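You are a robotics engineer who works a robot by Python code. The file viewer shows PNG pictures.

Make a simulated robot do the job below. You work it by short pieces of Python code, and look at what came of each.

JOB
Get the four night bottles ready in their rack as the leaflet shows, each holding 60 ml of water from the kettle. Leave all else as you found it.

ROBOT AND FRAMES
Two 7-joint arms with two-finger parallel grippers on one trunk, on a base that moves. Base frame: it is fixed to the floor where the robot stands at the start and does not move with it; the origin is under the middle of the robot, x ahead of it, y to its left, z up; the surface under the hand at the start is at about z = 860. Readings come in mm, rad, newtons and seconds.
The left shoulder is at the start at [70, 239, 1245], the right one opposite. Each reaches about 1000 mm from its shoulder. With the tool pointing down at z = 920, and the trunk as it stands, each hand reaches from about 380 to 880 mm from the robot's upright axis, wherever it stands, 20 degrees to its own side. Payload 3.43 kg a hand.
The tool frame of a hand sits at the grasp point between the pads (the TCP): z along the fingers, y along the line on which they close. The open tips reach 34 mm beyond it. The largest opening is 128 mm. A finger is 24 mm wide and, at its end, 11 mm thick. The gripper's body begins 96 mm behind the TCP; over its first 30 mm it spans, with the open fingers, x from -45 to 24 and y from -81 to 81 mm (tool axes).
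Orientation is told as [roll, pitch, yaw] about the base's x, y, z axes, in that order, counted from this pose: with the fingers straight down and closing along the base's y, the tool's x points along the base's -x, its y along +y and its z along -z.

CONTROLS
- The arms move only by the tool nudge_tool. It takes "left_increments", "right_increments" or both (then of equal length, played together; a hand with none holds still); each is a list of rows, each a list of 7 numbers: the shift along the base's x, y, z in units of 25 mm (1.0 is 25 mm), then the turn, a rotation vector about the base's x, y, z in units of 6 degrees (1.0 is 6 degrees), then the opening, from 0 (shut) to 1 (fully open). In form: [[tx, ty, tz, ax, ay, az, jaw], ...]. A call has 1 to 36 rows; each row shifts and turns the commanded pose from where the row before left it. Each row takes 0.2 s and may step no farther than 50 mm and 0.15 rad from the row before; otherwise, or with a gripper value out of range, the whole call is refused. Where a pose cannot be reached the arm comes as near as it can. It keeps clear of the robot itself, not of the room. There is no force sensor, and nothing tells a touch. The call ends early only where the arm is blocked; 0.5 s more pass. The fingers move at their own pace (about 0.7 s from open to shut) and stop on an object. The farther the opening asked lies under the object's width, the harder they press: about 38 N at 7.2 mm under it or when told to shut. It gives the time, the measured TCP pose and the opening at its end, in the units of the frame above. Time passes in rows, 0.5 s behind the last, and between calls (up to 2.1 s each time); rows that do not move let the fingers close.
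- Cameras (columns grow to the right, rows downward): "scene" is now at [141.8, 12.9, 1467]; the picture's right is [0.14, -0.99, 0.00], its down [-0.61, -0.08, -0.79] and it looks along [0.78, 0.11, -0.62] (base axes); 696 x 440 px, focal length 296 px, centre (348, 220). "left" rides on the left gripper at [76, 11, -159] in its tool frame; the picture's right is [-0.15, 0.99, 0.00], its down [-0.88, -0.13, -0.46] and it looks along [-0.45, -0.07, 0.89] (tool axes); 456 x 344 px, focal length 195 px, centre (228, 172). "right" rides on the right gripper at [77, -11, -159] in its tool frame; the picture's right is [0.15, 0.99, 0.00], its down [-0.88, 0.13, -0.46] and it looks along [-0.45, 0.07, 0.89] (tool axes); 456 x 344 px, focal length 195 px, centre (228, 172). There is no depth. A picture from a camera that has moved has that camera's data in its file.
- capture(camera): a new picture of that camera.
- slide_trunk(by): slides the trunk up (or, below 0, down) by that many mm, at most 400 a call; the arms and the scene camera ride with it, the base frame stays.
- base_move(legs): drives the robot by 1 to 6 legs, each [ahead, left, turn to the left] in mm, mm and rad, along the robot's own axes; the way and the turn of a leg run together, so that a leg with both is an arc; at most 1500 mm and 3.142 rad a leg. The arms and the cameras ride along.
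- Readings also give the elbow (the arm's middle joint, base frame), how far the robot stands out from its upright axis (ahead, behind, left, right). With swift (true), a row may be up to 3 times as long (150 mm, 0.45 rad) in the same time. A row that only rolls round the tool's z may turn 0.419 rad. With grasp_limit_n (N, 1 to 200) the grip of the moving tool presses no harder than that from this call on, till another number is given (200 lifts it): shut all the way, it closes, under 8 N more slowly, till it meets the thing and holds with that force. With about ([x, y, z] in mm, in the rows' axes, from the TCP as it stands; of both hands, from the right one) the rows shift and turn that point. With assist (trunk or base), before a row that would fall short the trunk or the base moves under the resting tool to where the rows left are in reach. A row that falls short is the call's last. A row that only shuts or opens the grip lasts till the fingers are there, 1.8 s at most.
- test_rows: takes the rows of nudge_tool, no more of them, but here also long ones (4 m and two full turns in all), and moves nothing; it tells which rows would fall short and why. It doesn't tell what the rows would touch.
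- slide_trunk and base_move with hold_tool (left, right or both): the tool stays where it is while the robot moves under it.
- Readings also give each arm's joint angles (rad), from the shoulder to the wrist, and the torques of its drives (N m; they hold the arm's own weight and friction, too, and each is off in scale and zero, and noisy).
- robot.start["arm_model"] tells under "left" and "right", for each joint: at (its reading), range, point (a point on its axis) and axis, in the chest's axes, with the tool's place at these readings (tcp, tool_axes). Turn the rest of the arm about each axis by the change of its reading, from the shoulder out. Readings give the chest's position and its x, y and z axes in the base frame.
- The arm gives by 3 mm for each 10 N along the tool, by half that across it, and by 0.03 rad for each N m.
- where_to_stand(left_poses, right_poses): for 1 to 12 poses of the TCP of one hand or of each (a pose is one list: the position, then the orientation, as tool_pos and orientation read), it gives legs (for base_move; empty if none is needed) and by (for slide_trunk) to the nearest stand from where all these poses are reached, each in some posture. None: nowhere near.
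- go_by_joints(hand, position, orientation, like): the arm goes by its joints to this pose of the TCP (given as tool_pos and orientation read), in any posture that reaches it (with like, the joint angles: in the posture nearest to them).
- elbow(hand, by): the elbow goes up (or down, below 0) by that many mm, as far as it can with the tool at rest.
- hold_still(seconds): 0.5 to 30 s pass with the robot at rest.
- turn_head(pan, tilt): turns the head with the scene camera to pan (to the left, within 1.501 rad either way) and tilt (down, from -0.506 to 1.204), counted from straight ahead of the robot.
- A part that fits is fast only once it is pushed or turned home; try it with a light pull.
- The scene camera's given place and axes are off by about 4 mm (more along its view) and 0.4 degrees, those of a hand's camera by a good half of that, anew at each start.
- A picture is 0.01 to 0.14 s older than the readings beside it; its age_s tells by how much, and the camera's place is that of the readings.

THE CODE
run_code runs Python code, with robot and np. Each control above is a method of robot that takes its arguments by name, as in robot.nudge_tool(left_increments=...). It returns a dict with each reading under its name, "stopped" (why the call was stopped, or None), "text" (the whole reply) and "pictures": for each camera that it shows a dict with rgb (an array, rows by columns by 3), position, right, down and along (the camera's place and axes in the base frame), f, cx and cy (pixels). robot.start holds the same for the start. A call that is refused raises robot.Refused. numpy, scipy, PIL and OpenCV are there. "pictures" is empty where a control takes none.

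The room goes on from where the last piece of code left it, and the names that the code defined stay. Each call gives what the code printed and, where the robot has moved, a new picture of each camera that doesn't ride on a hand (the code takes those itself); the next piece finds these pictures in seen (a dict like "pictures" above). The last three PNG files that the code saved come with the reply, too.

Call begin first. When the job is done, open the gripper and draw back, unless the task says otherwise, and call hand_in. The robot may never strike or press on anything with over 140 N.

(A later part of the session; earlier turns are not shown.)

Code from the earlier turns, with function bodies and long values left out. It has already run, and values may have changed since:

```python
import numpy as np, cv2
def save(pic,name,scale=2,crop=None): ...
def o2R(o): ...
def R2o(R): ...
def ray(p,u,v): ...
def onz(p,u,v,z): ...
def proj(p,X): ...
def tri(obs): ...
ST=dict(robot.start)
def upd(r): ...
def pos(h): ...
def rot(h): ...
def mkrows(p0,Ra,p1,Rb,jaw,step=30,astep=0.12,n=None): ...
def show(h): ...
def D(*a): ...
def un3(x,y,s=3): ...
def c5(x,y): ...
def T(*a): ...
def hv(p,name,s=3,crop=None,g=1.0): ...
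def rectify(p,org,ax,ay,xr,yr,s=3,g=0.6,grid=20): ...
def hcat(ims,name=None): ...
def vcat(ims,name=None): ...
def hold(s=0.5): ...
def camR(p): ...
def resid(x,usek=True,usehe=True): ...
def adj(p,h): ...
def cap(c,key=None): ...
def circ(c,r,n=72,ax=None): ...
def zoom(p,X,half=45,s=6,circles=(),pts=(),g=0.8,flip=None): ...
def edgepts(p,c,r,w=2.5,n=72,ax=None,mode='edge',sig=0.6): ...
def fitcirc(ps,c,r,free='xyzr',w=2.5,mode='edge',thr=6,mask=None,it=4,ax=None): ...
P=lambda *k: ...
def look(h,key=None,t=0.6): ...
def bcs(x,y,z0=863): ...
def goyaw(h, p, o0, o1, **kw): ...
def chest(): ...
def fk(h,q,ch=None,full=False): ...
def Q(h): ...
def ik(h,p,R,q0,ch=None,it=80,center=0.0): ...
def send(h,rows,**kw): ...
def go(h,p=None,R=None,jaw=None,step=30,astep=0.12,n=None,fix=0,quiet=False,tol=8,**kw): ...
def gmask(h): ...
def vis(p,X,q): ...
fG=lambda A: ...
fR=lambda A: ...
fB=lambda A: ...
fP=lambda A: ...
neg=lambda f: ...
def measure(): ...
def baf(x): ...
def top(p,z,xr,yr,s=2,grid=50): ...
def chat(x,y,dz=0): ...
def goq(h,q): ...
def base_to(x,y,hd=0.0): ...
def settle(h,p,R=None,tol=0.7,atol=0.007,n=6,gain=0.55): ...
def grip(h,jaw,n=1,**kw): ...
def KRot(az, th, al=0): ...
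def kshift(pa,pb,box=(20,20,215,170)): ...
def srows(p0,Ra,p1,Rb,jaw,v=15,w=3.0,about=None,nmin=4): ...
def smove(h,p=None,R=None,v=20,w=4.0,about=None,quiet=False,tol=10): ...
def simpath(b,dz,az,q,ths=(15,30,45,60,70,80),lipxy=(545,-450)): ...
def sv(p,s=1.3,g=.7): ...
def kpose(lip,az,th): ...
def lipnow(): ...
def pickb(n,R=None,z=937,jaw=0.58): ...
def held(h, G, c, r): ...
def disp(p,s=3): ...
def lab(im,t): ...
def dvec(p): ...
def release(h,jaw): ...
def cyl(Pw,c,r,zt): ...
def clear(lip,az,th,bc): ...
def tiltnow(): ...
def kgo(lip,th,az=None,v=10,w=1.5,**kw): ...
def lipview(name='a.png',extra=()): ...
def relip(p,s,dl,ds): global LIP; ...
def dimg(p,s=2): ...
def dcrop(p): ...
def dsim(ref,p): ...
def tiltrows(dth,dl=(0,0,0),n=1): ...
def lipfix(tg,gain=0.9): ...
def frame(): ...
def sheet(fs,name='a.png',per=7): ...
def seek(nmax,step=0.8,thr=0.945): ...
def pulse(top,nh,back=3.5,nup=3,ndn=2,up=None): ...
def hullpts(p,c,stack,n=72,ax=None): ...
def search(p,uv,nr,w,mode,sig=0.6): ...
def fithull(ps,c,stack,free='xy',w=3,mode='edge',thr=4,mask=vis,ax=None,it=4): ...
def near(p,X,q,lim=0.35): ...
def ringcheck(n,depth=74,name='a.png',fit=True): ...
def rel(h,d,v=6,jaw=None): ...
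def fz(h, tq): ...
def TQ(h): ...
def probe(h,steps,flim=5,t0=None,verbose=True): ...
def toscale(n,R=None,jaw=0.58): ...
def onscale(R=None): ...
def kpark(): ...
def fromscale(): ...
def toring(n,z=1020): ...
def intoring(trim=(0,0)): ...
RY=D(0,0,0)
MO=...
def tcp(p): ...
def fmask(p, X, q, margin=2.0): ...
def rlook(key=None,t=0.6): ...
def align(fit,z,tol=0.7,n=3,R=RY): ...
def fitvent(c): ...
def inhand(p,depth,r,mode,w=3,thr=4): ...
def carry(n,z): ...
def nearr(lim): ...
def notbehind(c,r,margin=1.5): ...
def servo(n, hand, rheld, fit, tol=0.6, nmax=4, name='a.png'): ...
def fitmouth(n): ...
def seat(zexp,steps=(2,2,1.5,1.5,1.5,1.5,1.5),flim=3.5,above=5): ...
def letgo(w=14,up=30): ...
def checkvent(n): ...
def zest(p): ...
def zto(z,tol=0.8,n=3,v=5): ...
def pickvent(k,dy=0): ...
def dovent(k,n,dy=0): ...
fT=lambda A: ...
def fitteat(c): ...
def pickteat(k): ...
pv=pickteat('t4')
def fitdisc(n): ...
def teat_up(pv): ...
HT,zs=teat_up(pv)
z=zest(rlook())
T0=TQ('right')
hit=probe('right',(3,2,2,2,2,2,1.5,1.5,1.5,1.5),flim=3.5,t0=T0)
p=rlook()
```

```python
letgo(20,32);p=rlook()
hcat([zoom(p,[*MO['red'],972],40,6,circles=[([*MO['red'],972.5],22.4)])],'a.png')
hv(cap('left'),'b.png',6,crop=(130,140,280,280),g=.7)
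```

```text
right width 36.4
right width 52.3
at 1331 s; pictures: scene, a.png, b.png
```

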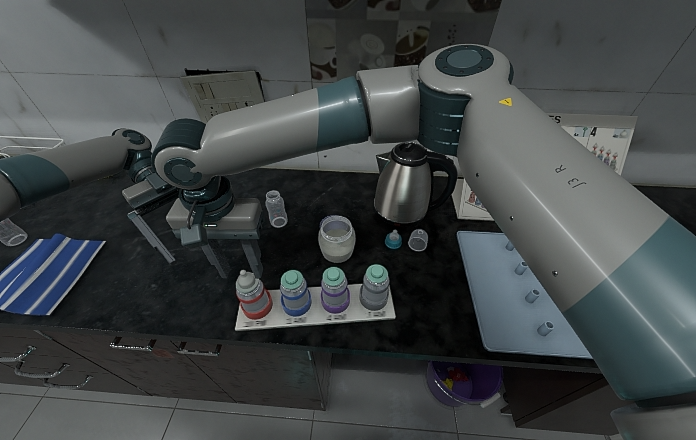

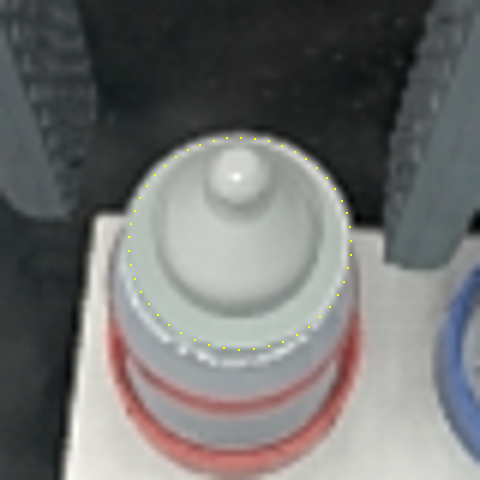

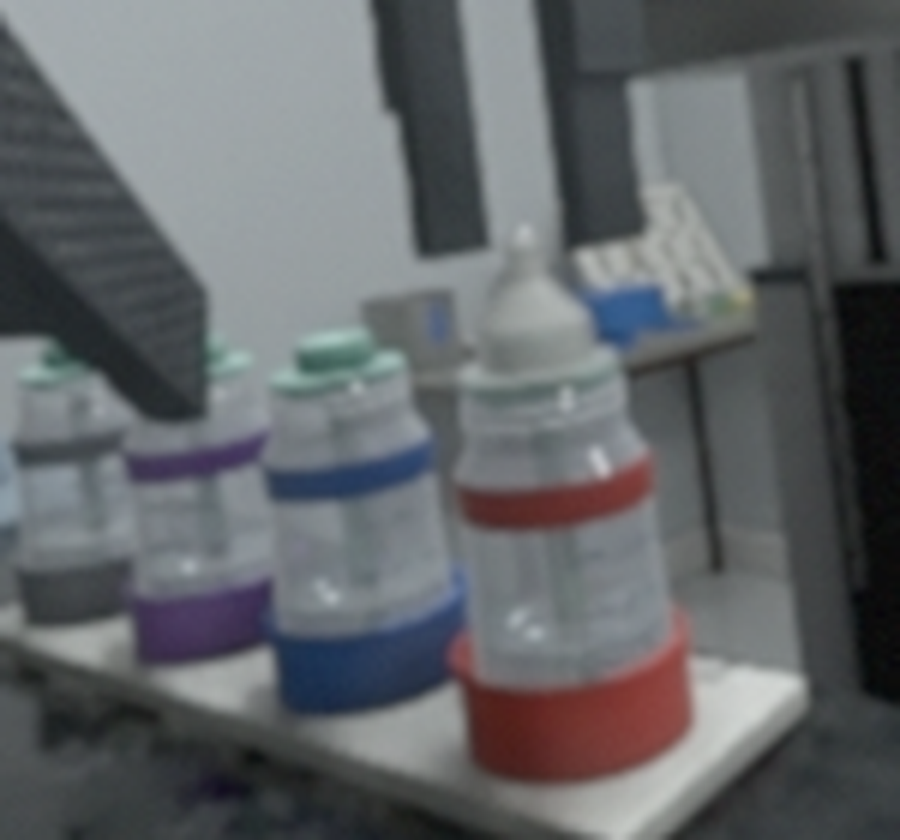

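```python
def totray(z=1080):
    smove('right',[*pos('right')[:2],z],RY,v=15,quiet=True)
    go('right',[520,100,z],RY,quiet=True)
totray()
pv=pickteat('t3');print(ST['right_grip_width'])
```

```text
target [ 523.9 -133.1  864.5] off [1.6 1.9] z 940.5
   target [ 523.2 -133.1  864.5] off [1.1 0.2] z 942.3
   target [ 523.8 -133.6  864.5] off [-0.3 -0.1] z 942.2
   target [ 523.8 -132.2  864.5] off [-1.9  0.8] z 901.5
   target [ 524.2 -132.8  864.5] off [0.3 0.2] z 901.9
right width 38.0
right width 32.3
F [ 0.12 -0.5   0.86]
32.3
at 1353 s; pictures: scene, a.png
```

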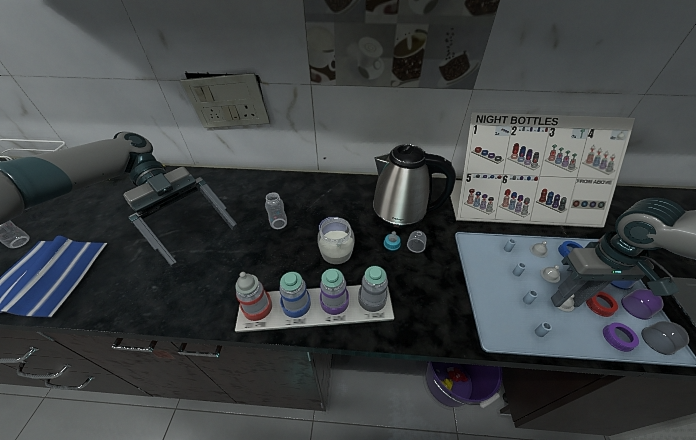

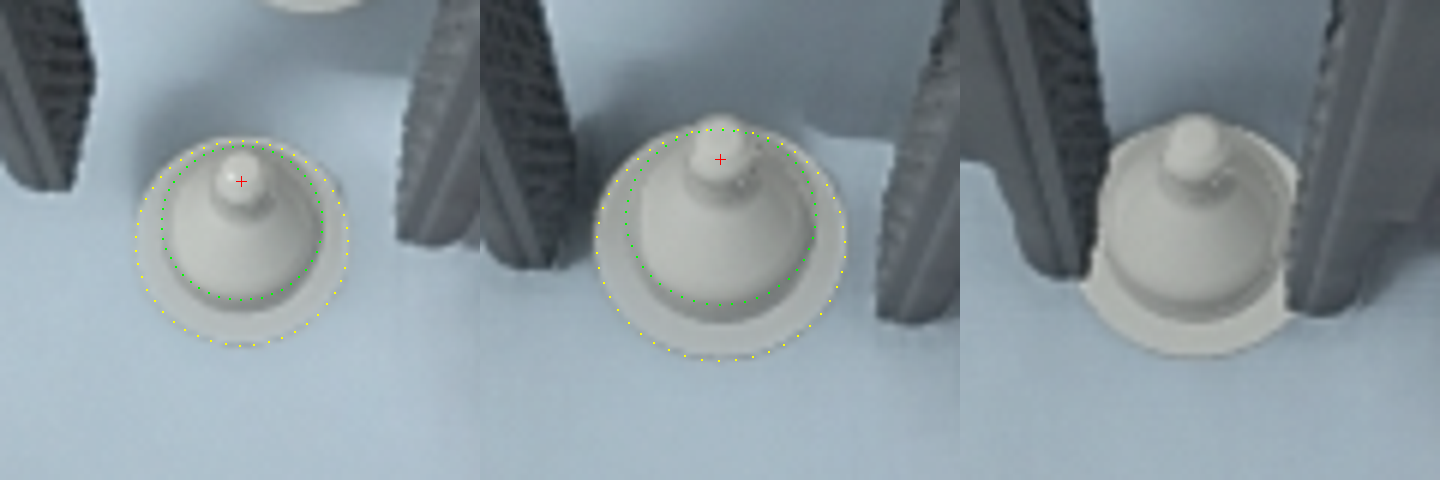

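```python
HT,zs=teat_up(pv);print(HT,zs)
carry('blue',1042);d,p=servo('blue',HT,22.4,fitdisc('blue'),name='c.png')
hv(cap('left'),'b.png',6,crop=(130,140,280,280),g=.7)
```

```text
in hand [-1.28 -0.36 38.48] [-0.72 -0.6  38.47]
[-1.    0.1  38.47] 1010.472384817928
right pos [ 513.2  488.8 1043. ] ori deg [ 0.11  0.06 -0.06] w 32.3 q [ 1.59  0.03 -1.64  1.78  1.57 -1.5   1.76] elb [538.7, 150.5, 1305.6] t 1367.4
   target [513.2 486.3 970.3  22.5] 0.10606279908899702 30 held [ 513.9  489.2 1003.2] off [-0.8 -2.9]
   target [511.7 488.2 970.3  22.5] 0.10910830593212995 32 held [ 513.   487.7 1002.4] off [-1.4  0.5]
   target [513.7 488.4 970.3  22.5] 0.12149415434851649 29 held [ 512.8  488.3 1002.1] off [0.8 0.1]
   target [513.6 487.8 970.3  22.5] 0.11992895346436958 31 held [ 513.5  488.  1004. ] off [ 0.1 -0.2]
at 1372 s; pictures: scene, c.png, b.png
```

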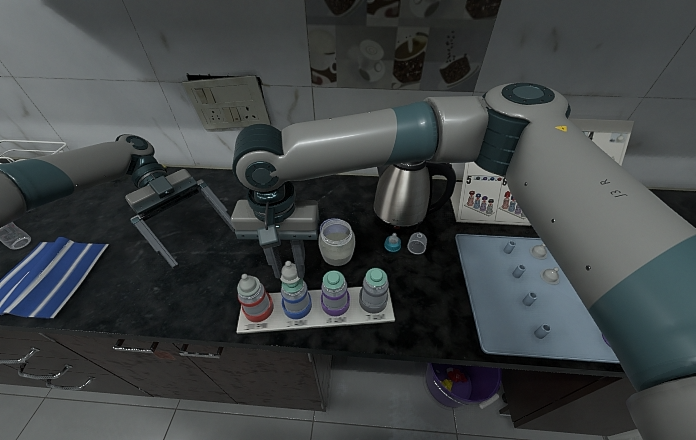

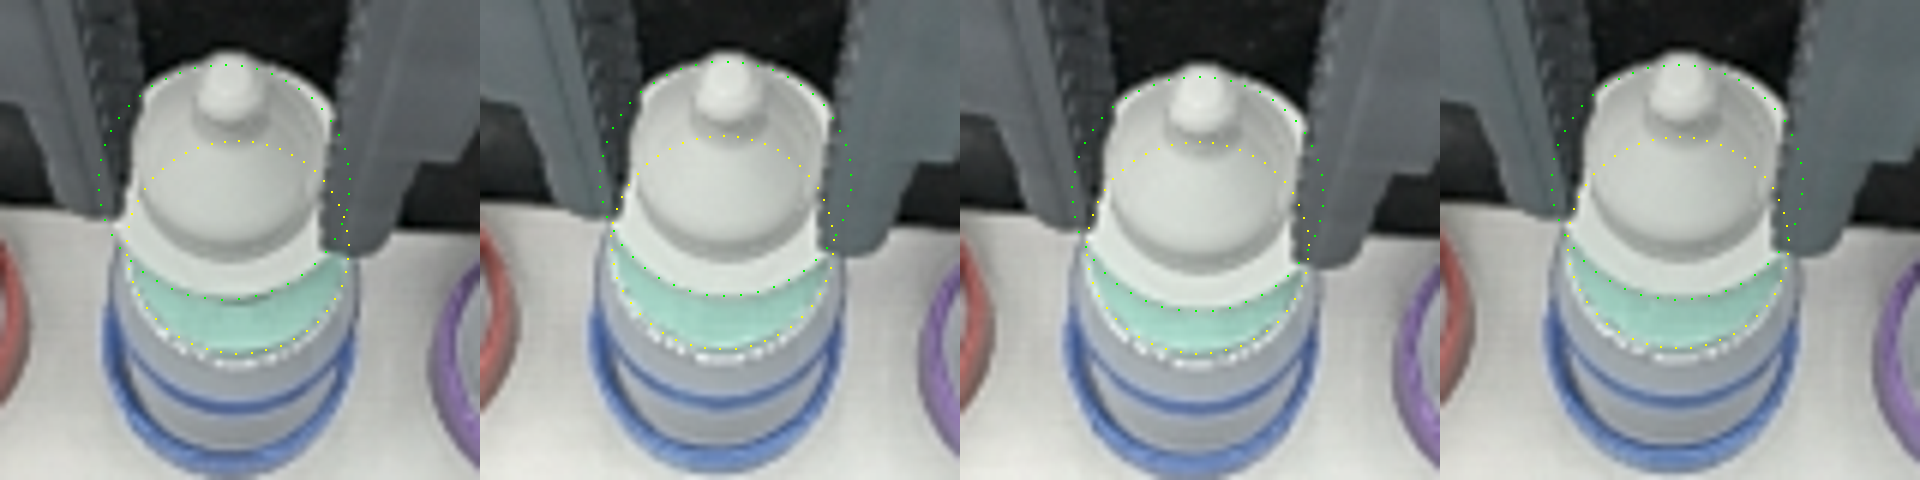

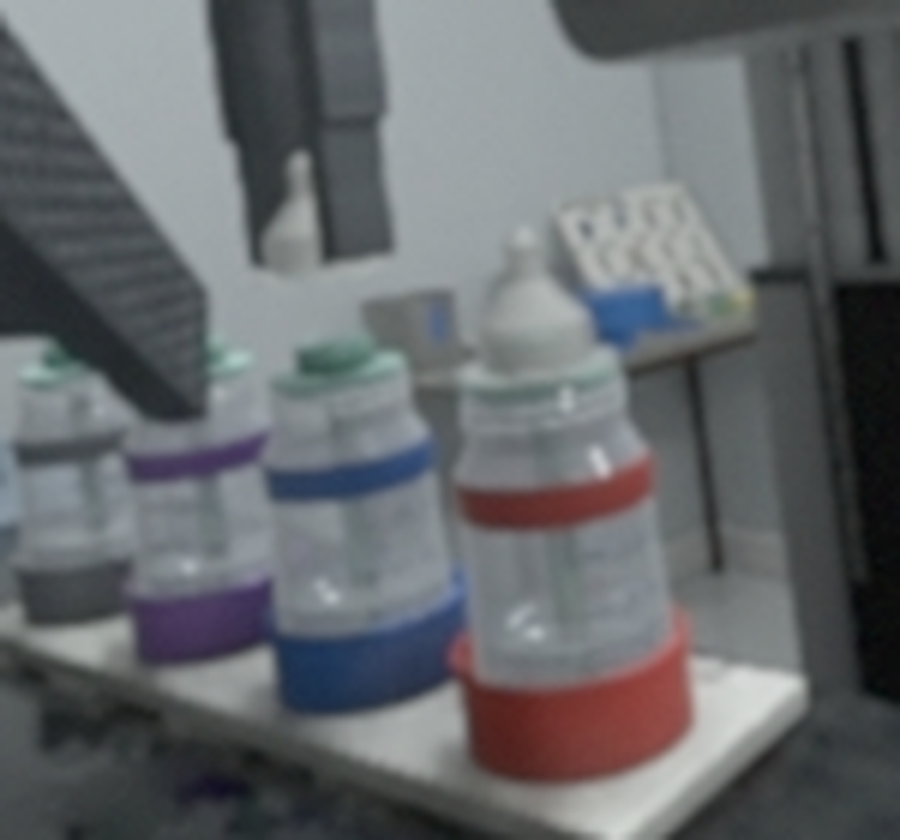

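```python
def teat_down(n):
    z=zest(rlook());rel('right',[0,0,-(z-1026)],v=4);hold(.5)
    T0=TQ('right');hit=probe('right',(3,3,2,2,2,1.5,1.5,1.5,1.5,1.5),flim=3.0,t0=T0,verbose=False)
    p=rlook();z=zest(p);print(hit,z,fz('right',TQ('right')-T0).round(1))
    hv(cap('left'),'b.png',6,crop=(130,140,280,280),g=.7)
    return hit,z
hit,z=teat_down('blue')
if hit and z<1013.5:
    letgo(20,32);p=rlook();hcat([zoom(p,[*MO['blue'],972],40,6,circles=[([*MO['blue'],972.5],22.4)])],'a.png')
    hv(cap('left'),'b.png',6,crop=(130,140,280,280),g=.7)
```

```text
True 1009.4737594799001 [-0.3 -0.4  6.9]
right width 36.1
right width 52.1
at 1388 s; pictures: scene, a.png, b.png
```

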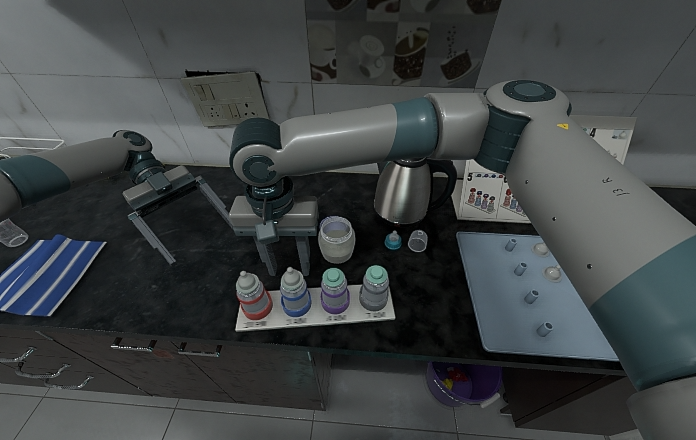

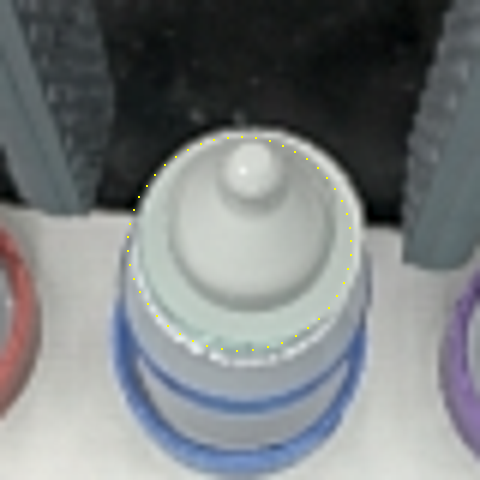

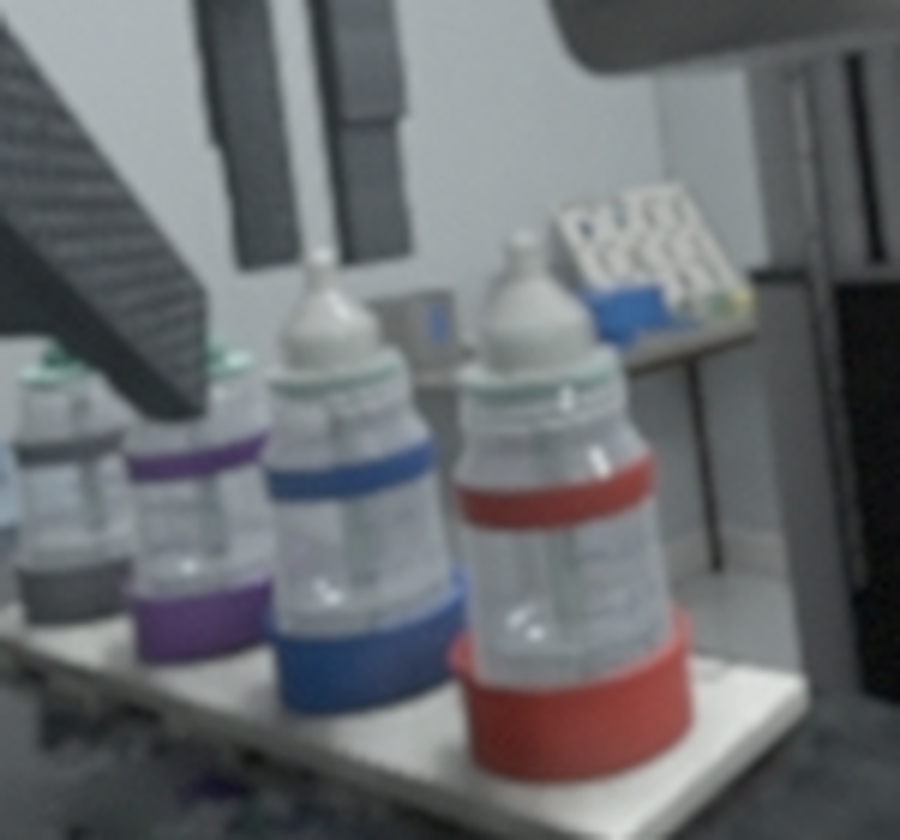

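```python
totray()
pv=pickteat('t2');print(ST['right_grip_width'])
HT,zs=teat_up(pv);print(HT,zs)
carry('purple',1042);d,p=servo('purple',HT,22.4,fitdisc('purple'),name='c.png')
```

```text
target [ 599.6 -138.2  864.5] off [-0.1 -0.7] z 942.7
   target [ 601.  -138.8  864.5] off [ 1.  -2.4] z 903.0
   target [ 599.8 -137.3  864.5] off [-0.7  0.5] z 901.6
right width 38.2
right width 32.2
F [ 0.55 -0.76  2.04]
32.2
in hand [-0.72 -0.11 38.1 ] [-0.14 -0.17 38.11]
[-0.43  0.1  38.11] 1010.1057977254742
right pos [ 519.2  402.8 1041.5] ori deg [-0.29  0.    0.23] w 32.2 q [ 1.5   0.23 -1.54  1.96  1.51 -1.61  1.72] elb [532.2, 62.6, 1268.3] t 1421.9
   target [521.9 403.8 970.3  22.5] 0.13654165553813488 29 held [ 519.7  402.1 1003.2] off [2.2 1.7]
   target [520.5 403.3 970.3  22.5] 0.15978358383354846 32 held [ 520.9  402.6 1002.6] off [-0.4  0.6]
   target [521.3 404.3 970.3  22.5] 0.1224195293809423 31 held [ 521.5  404.5 1002.7] off [-0.3 -0.3]
at 1425 s; pictures: scene, a.png, c.png
```

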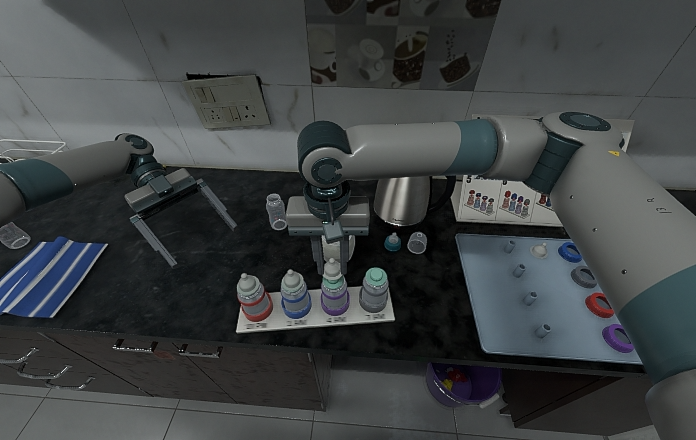

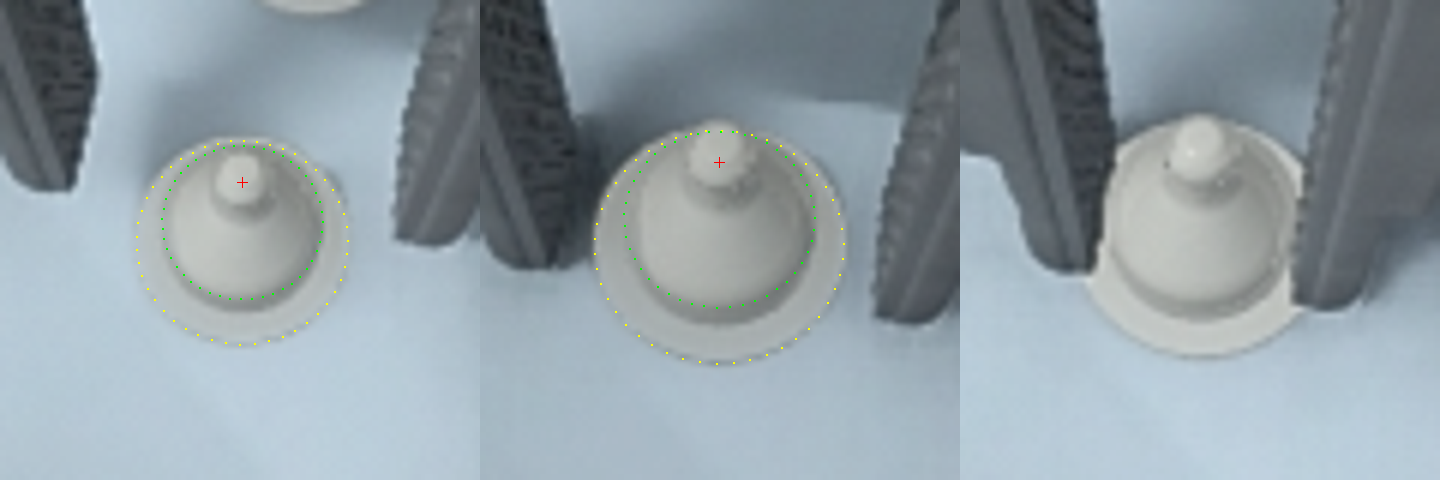

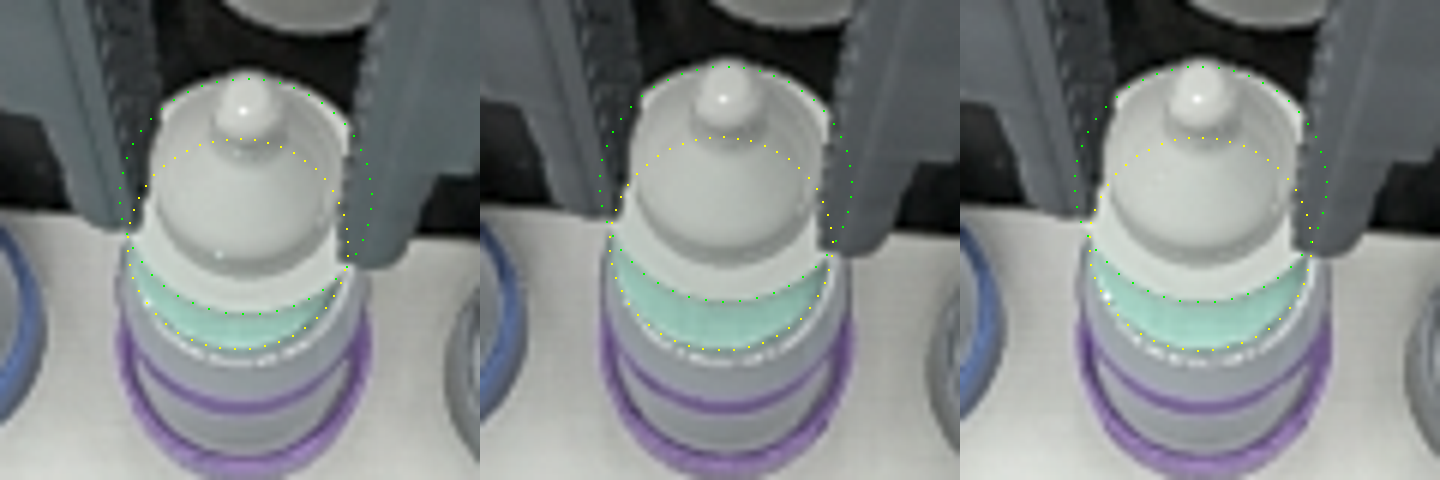

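```python
rel('right',[-0.7,-0.8,0])
hit,z=teat_down('purple')
if hit and z<1013.5:
    letgo(20,32);p=rlook();hcat([zoom(p,[*MO['purple'],972],40,6,circles=[([*MO['purple'],972.5],22.4)])],'a.png')
    hv(cap('left'),'b.png',6,crop=(130,140,280,280),g=.7)
```

```text
True 1011.7175092916073 [1.  1.9 2.1]
right width 36.4
right width 52.4
at 1441 s; pictures: scene, a.png, b.png
```

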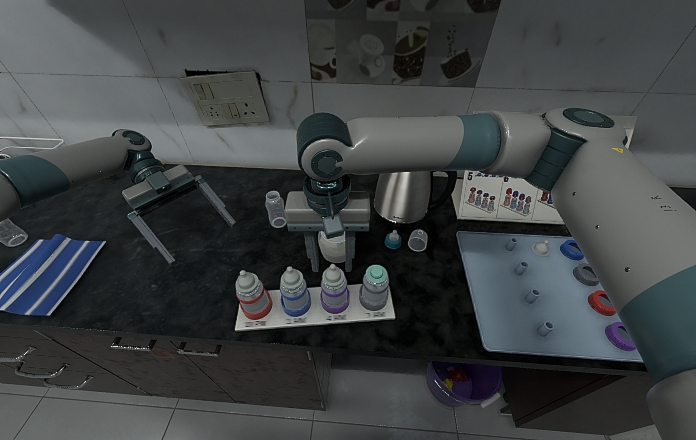

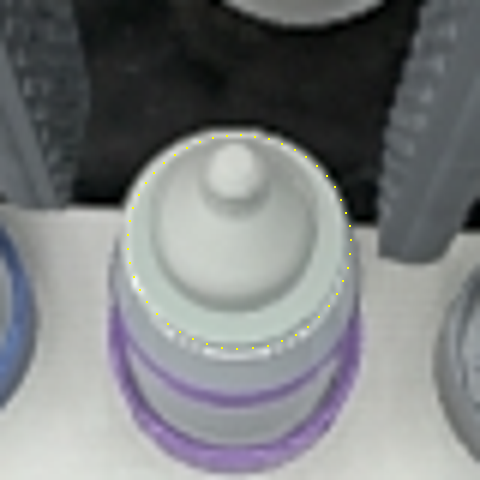

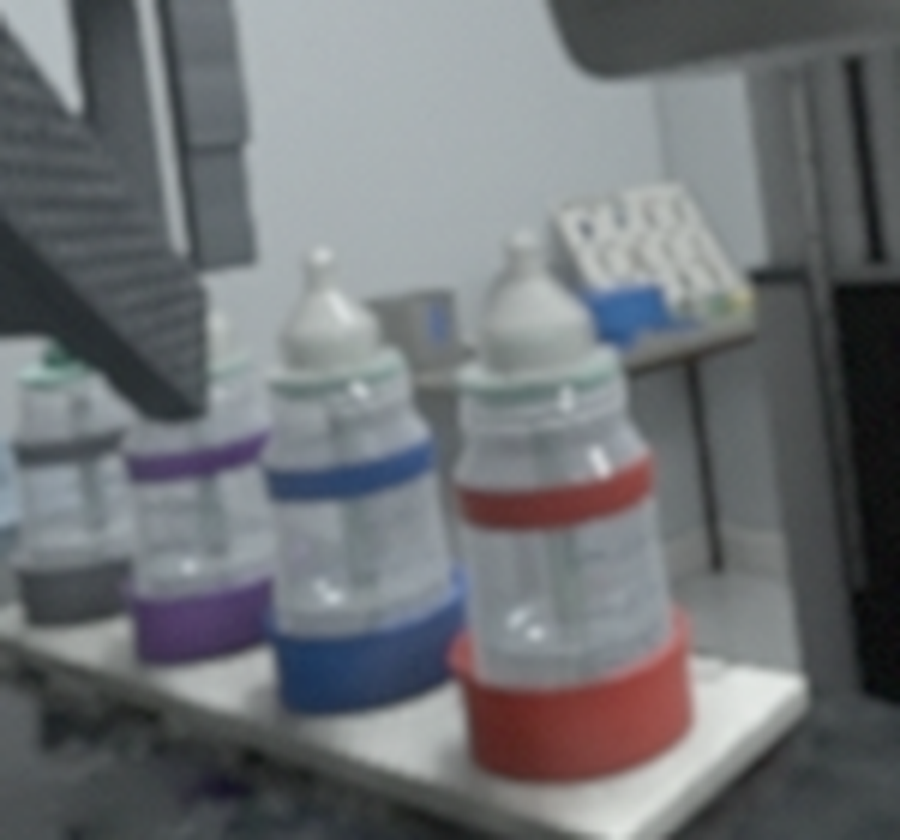

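```python
totray()
pv=pickteat('t1');print(ST['right_grip_width'])
HT,zs=teat_up(pv);print(HT,zs)
carry('grey',1042);d,p=servo('grey',HT,22.4,fitdisc('grey'),name='c.png')
```

```text
target [ 678.  -144.5  864.5] off [0.9 3.2] z 944.9
   target [ 677.8 -143.6  864.5] off [-0.1 -0.2] z 945.1
   target [ 676.8 -144.4  864.5] off [-0.4 -0.5] z 901.5
right width 38.5
right width 32.1
F [ 0.35 -0.64 -1.95]
32.1
in hand [-0.08  0.16 36.77] [-0.38  0.11 36.77]
[-0.23  0.1  36.77] 1008.7734280138473
right pos [ 527.6  313.2 1043. ] ori deg [ 0.06  0.   -0.17] w 32.1 q [ 1.46  0.44 -1.43  2.08  1.52 -1.7   1.63] elb [509.2, -25.4, 1240.9] t 1474.4
   target [529.  313.  970.3  22.5] 0.12947595439976395 30 held [ 528.3  313.4 1005.1] off [ 0.7 -0.4]
   target [528.4 313.  970.3  22.5] 0.12321484165769002 33 held [ 528.1  312.  1005.7] off [0.3 1. ]
   target [527.9 313.5 970.3  22.5] 0.12301290752689661 32 held [ 528.8  314.5 1004.8] off [-0.9 -0.9]
   target [527.2 314.3 970.3  22.5] 0.15993201911928454 31 held [ 527.2  314.3 1005.4] off [-0.  0.]
at 1478 s; pictures: scene, a.png, c.png
```

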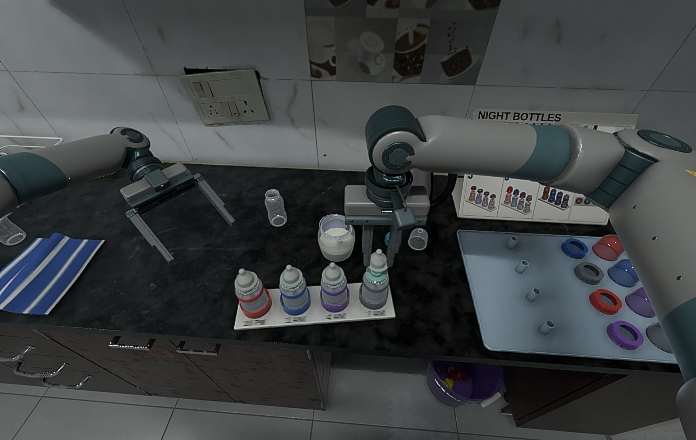

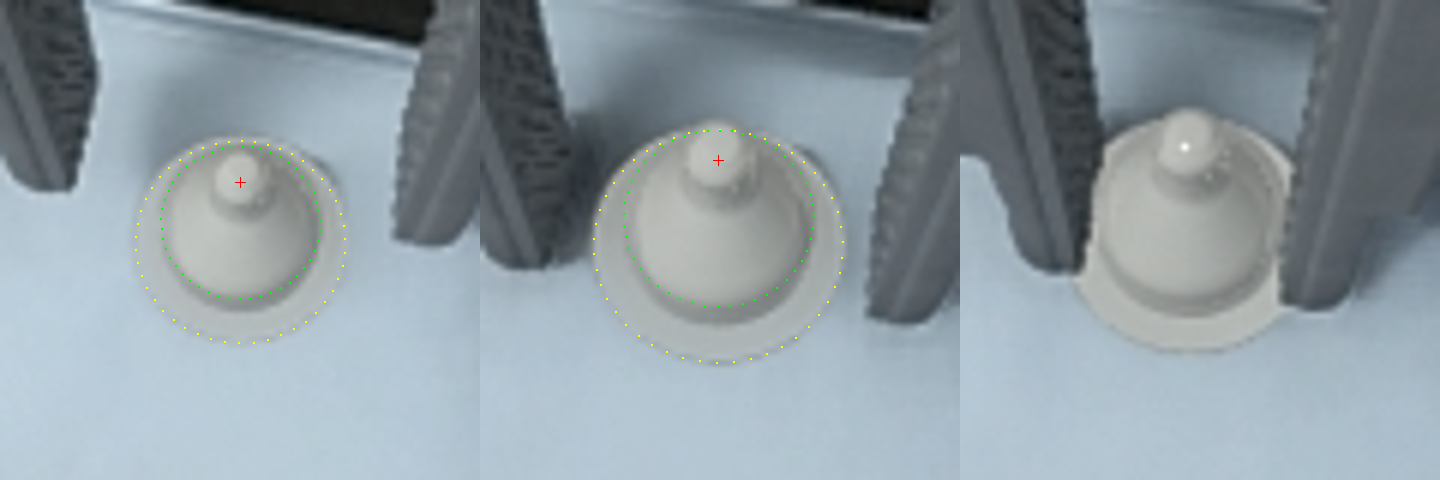

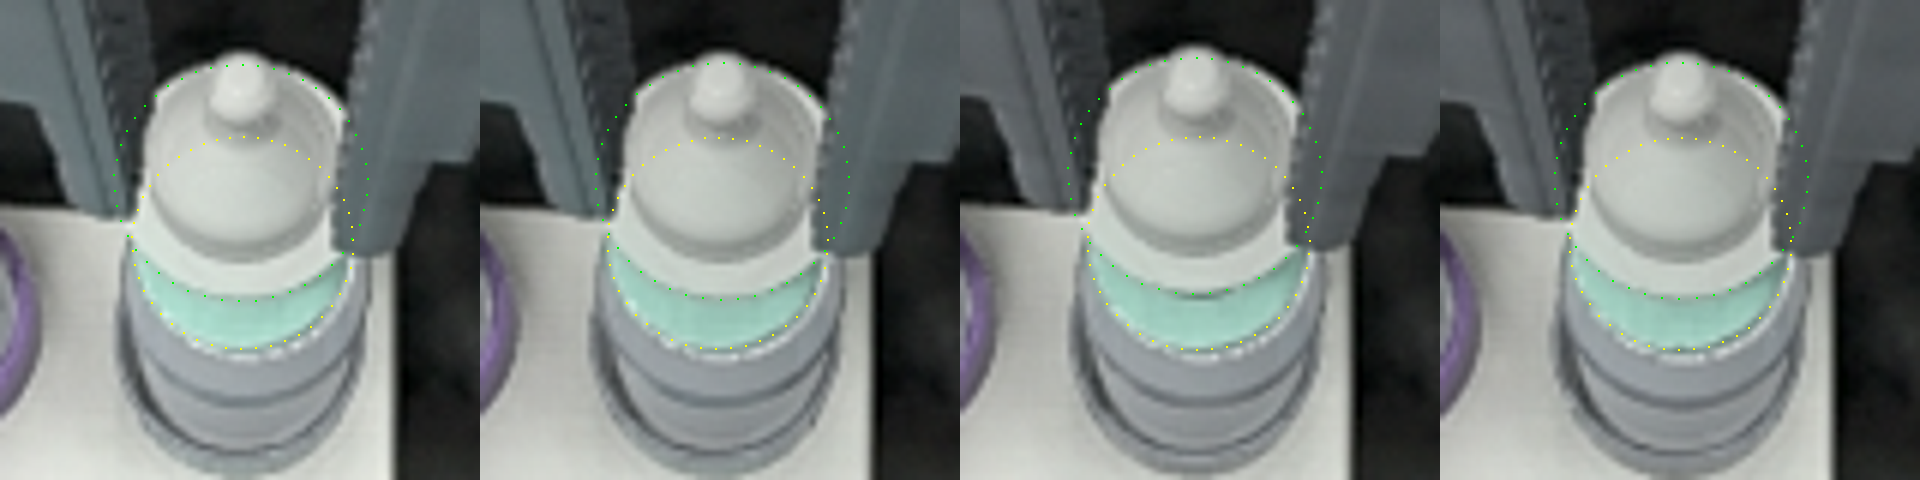

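```python
rel('right',[0,-0.7,0])
hit,z=teat_down('grey')
if hit and z<1013:
    letgo(20,32);p=rlook();hcat([zoom(p,[*MO['grey'],972],40,6,circles=[([*MO['grey'],972.5],22.4)])],'a.png')
    hv(cap('left'),'b.png',6,crop=(130,140,280,280),g=.7)
```

```text
True 1010.5057651984789 [-0.7 -0.4  6.3]
right width 36.6
right width 52.2
at 1495 s; pictures: scene, a.png, b.png
```

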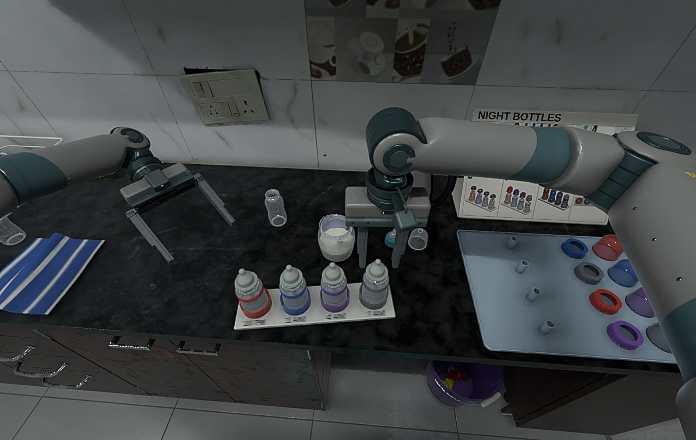

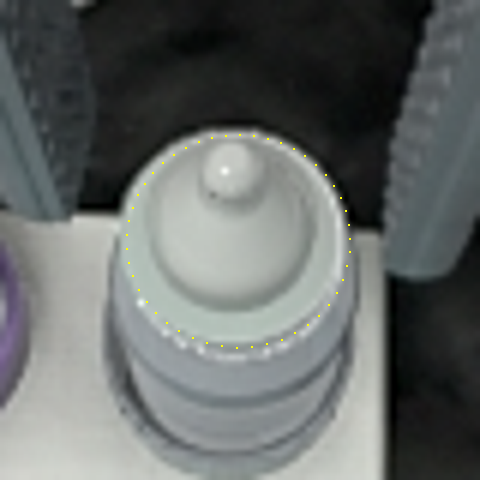

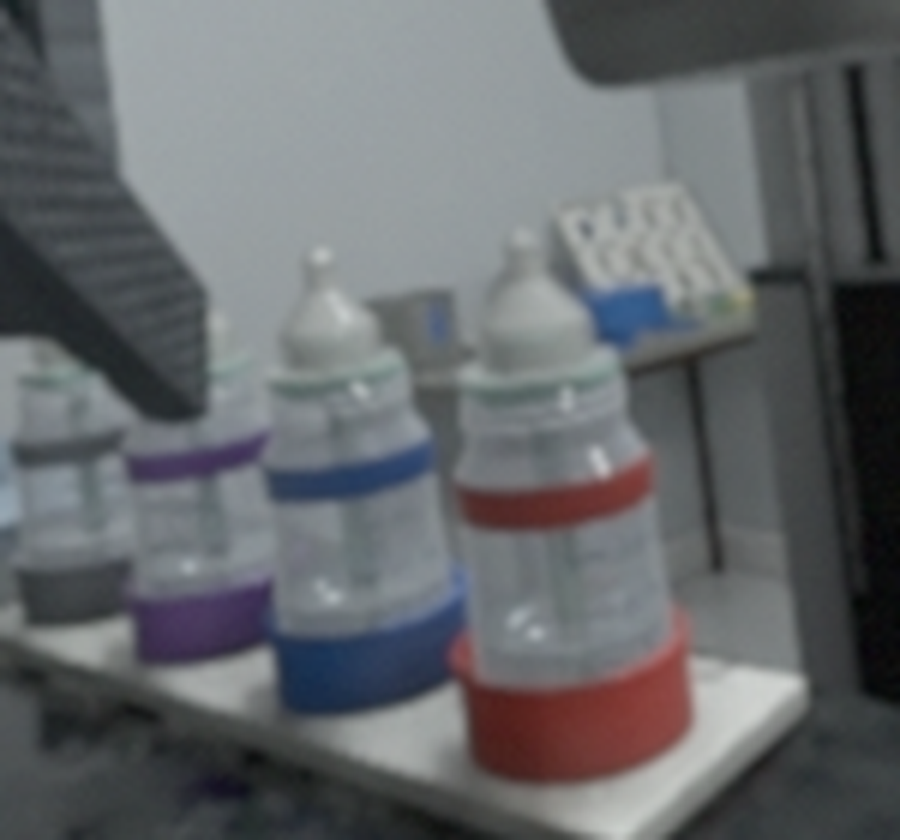

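```python
totray()
CO={'blue':np.array([672.4,-226.6]),'grey':np.array([595.5,-221.5]),'red':np.array([518.6,-216.4]),'purple':np.array([441.4,-211.2])}
go('right',[*CO['red'],1050],RY,jaw=0.52);go('right',[*CO['red'],975],RY,step=12)
p=rlook();hv(p,'a.png',3)
hcat([zoom(p,[*CO['red'],875],45,8,circles=[([*CO['red'],881.5],26.3),([*CO['red'],881.5],16.7),([*CO['red'],863],27.5)]),zoom(p,[*CO['red'],875],45,8)],'b.png')
```

```text
right pos [ 520.3 -218.7 1048.1] ori deg [-0.17  0.06 -0.11] w 66.2 q [ 1.31  1.46 -1.28  1.79  1.55 -1.61  0.32] elb [188.4, -291.9, 1272.1] t 1502.1
right pos [ 518.7 -214.   975.6] ori deg [0.57 0.17 0.34] w 66.2 q [ 1.16  1.45 -1.32  1.78  1.5  -1.43  0.32] elb [188.4, -292.0, 1263.7] t 1504.0
at 1505 s; pictures: scene, a.png, b.png
```

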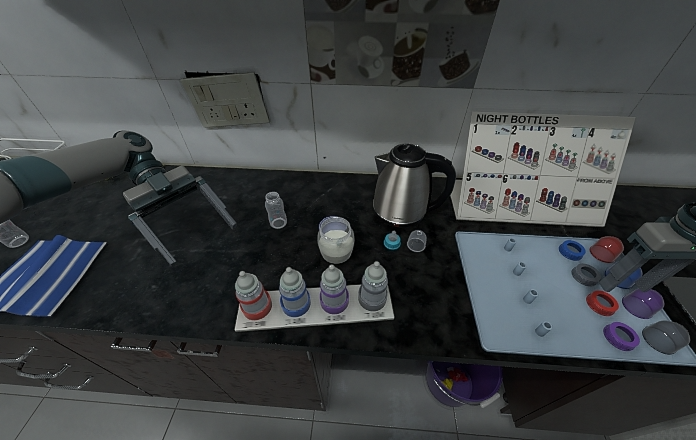

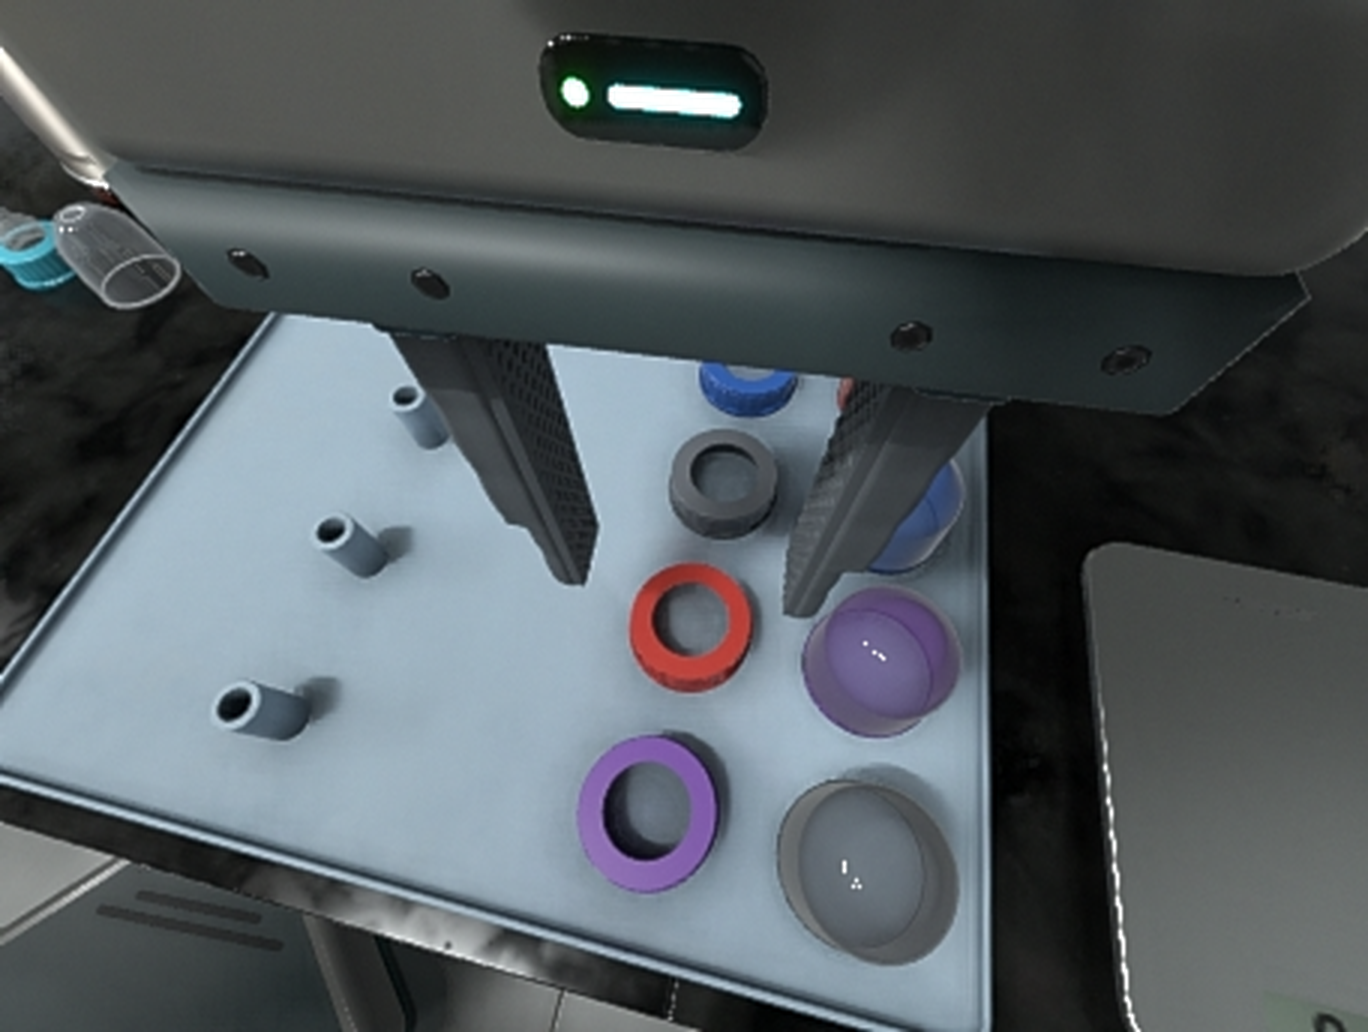

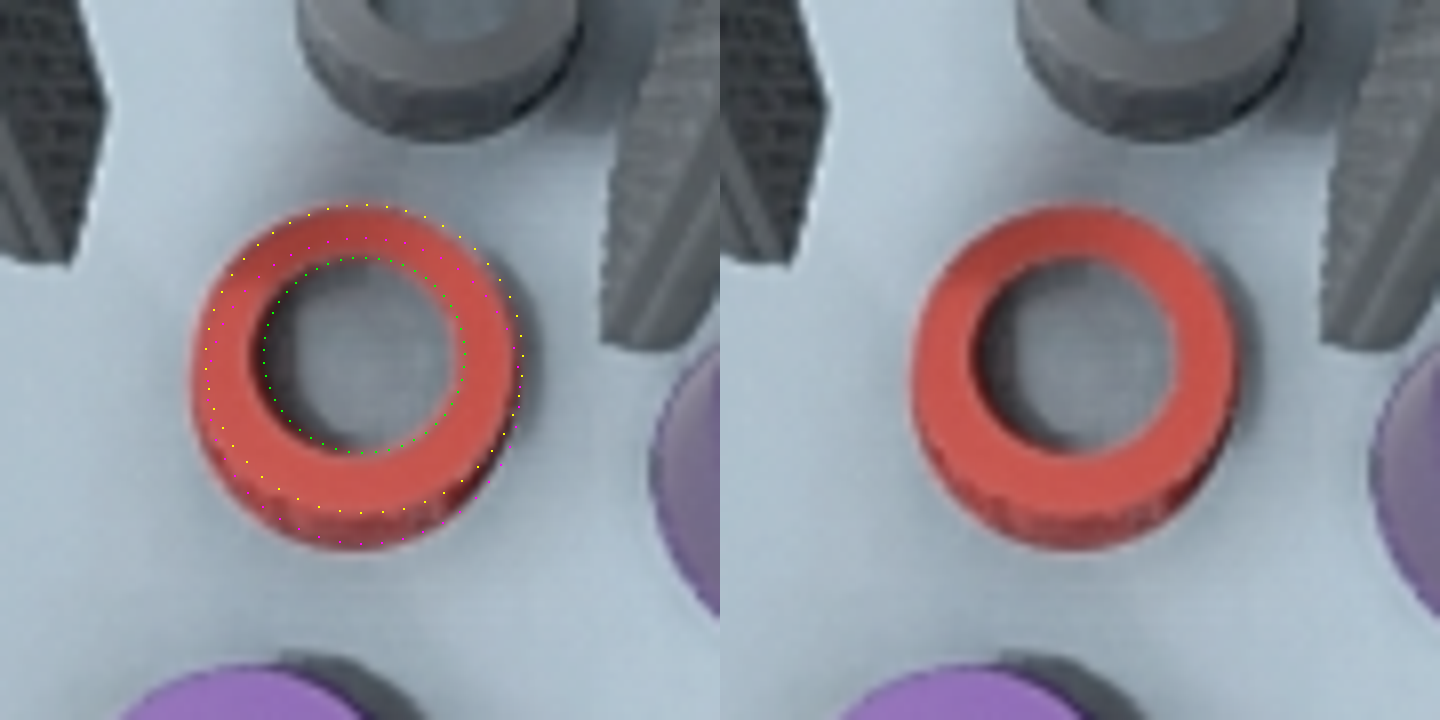

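```python
p1=p
x,e,m=fitcirc([p1],[*CO['red'],881.5],16.9,'xyr',w=3,mode=neg(fR),thr=4,mask=fmask);print(x,e,m)
go('right',[x[0],x[1],925],RY,step=10,jaw=0.5);p2=rlook()
x2,e,m=fitcirc([p2],x[:3],16.9,'xyr',w=3,mode=neg(fR),thr=4,mask=fmask);print(x2,e,m)
x3,e,m=fitcirc([p1,p2],x[:3],16.9,'xyzr',w=3,mode=neg(fR),thr=4,mask=fmask);print(x3,e,m,tcp(p2))
hcat([zoom(p2,[*CO['red'],875],55,7,circles=[(x2[:3],26.3),(x2[:3],x2[3]),([*x2[:2],863],27.5)]),zoom(p2,[*CO['red'],875],55,7)],'b.png')
```

```text
[ 518.13 -214.92  881.5    16.92] 0.12128060501265175 72
right pos [ 518.6 -215.2  923.6] ori deg [-0.29 -0.11 -0.11] w 69.1 q [ 1.08  1.42 -1.36  1.75  1.44 -1.31  0.34] elb [197.3, -286.7, 1253.2] t 1506.7
[ 519.27 -214.67  881.5    16.98] 0.06249743593764453 72
[ 514.4  -215.39  893.85   15.99] 0.1215725553431003 144 [ 517.67 -215.45  923.72]
at 1507 s; pictures: scene, b.png
```

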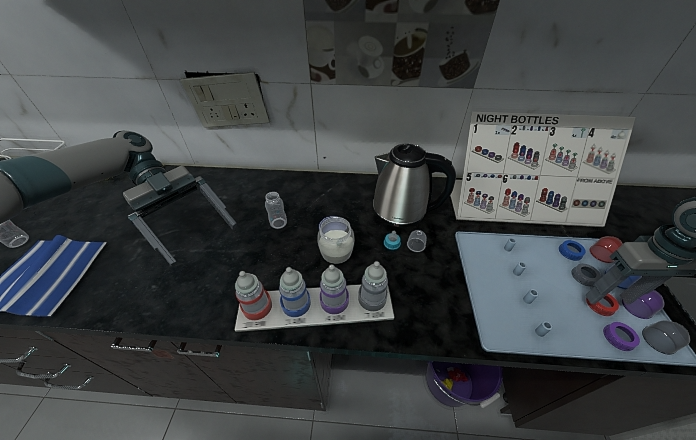

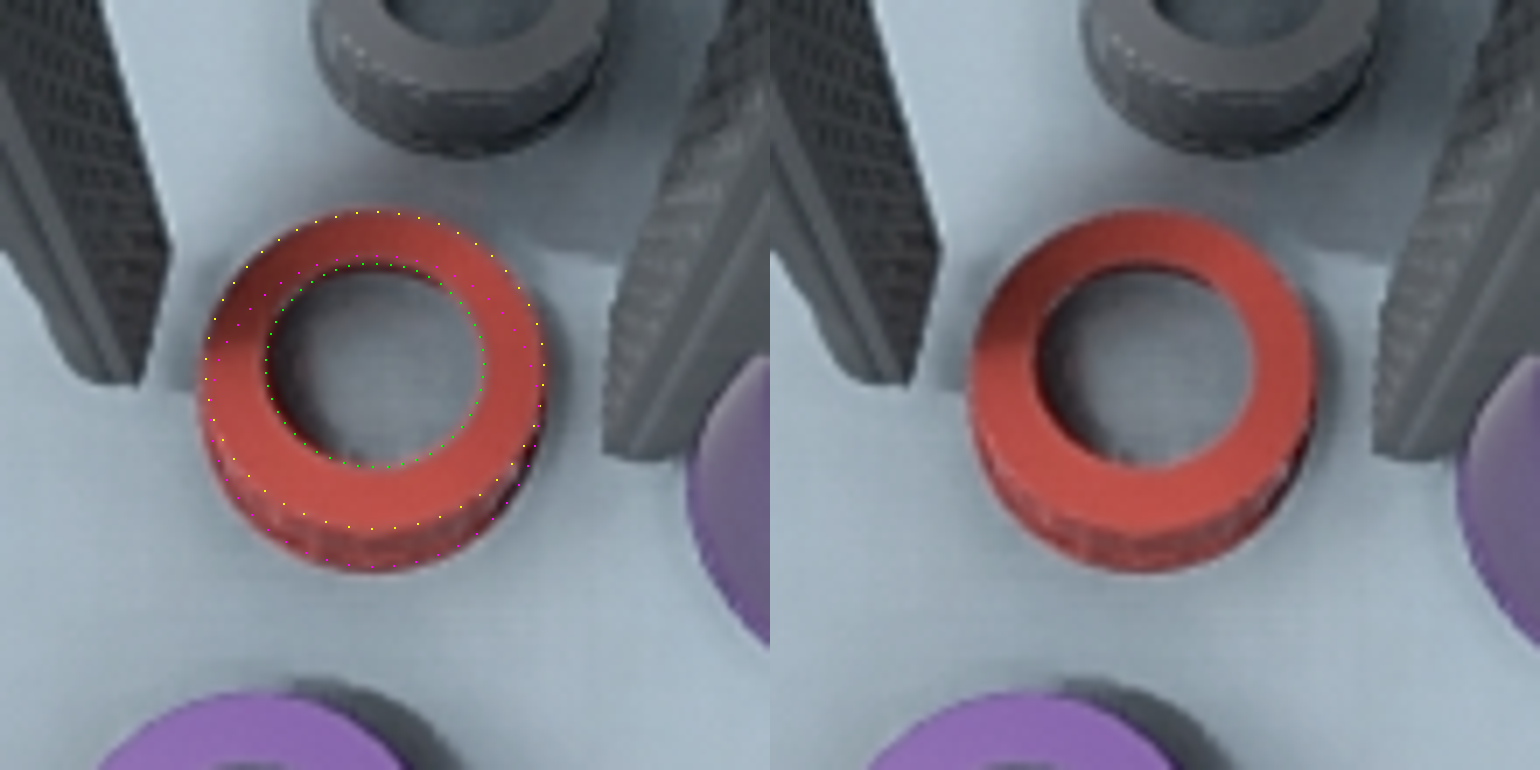

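```python
CM={'red':fR,'blue':fB,'purple':fP,'grey':None}
def holemode(n): return 'edge' if CM[n] is None else neg(CM[n])
def fitcollar(n,c):
    def f(p):
        x,e,m=fitcirc([p],c,16.95,'xy',w=3,mode=holemode(n),thr=4,mask=fmask);assert m>30 and e<0.3,(e,m);return x
    return f
c=x2[:3]
p,x=align(fitcollar('red',c),924,tol=1.0)
zto(902)
p,x=align(fitcollar('red',x[:3]),902,tol=0.9,n=3);p=zto(901,tol=1.0)
ims=[zoom(p,x[:3],50,6,circles=[(x[:3],26.5),(x[:3],17)])]
t0=TQ('right')
grip('right',0.47);grip('right',0.0,1,grasp_limit_n=30);hold(0.5);print('F',fz('right',TQ('right')-t0))
pv=rlook();ims.append(zoom(pv,x[:3],50,6));hcat(ims,'a.png');print(zest(pv))
```

```text
target [ 517.6 -215.6  881.5] off [0.4 0.7] z 922.1
   target [ 519.8 -215.3  881.5] off [1.5 0.1] z 901.3
   target [ 518.9 -214.   881.5] off [0.6 0.7] z 901.5
   target [ 518.8 -214.5  881.5] off [-0.5  0.4] z 902.2
right width 59.9
right width 52.5
F [-0.16 -0.6   2.14]
902.4564517725372
at 1518 s; pictures: scene, a.png
```

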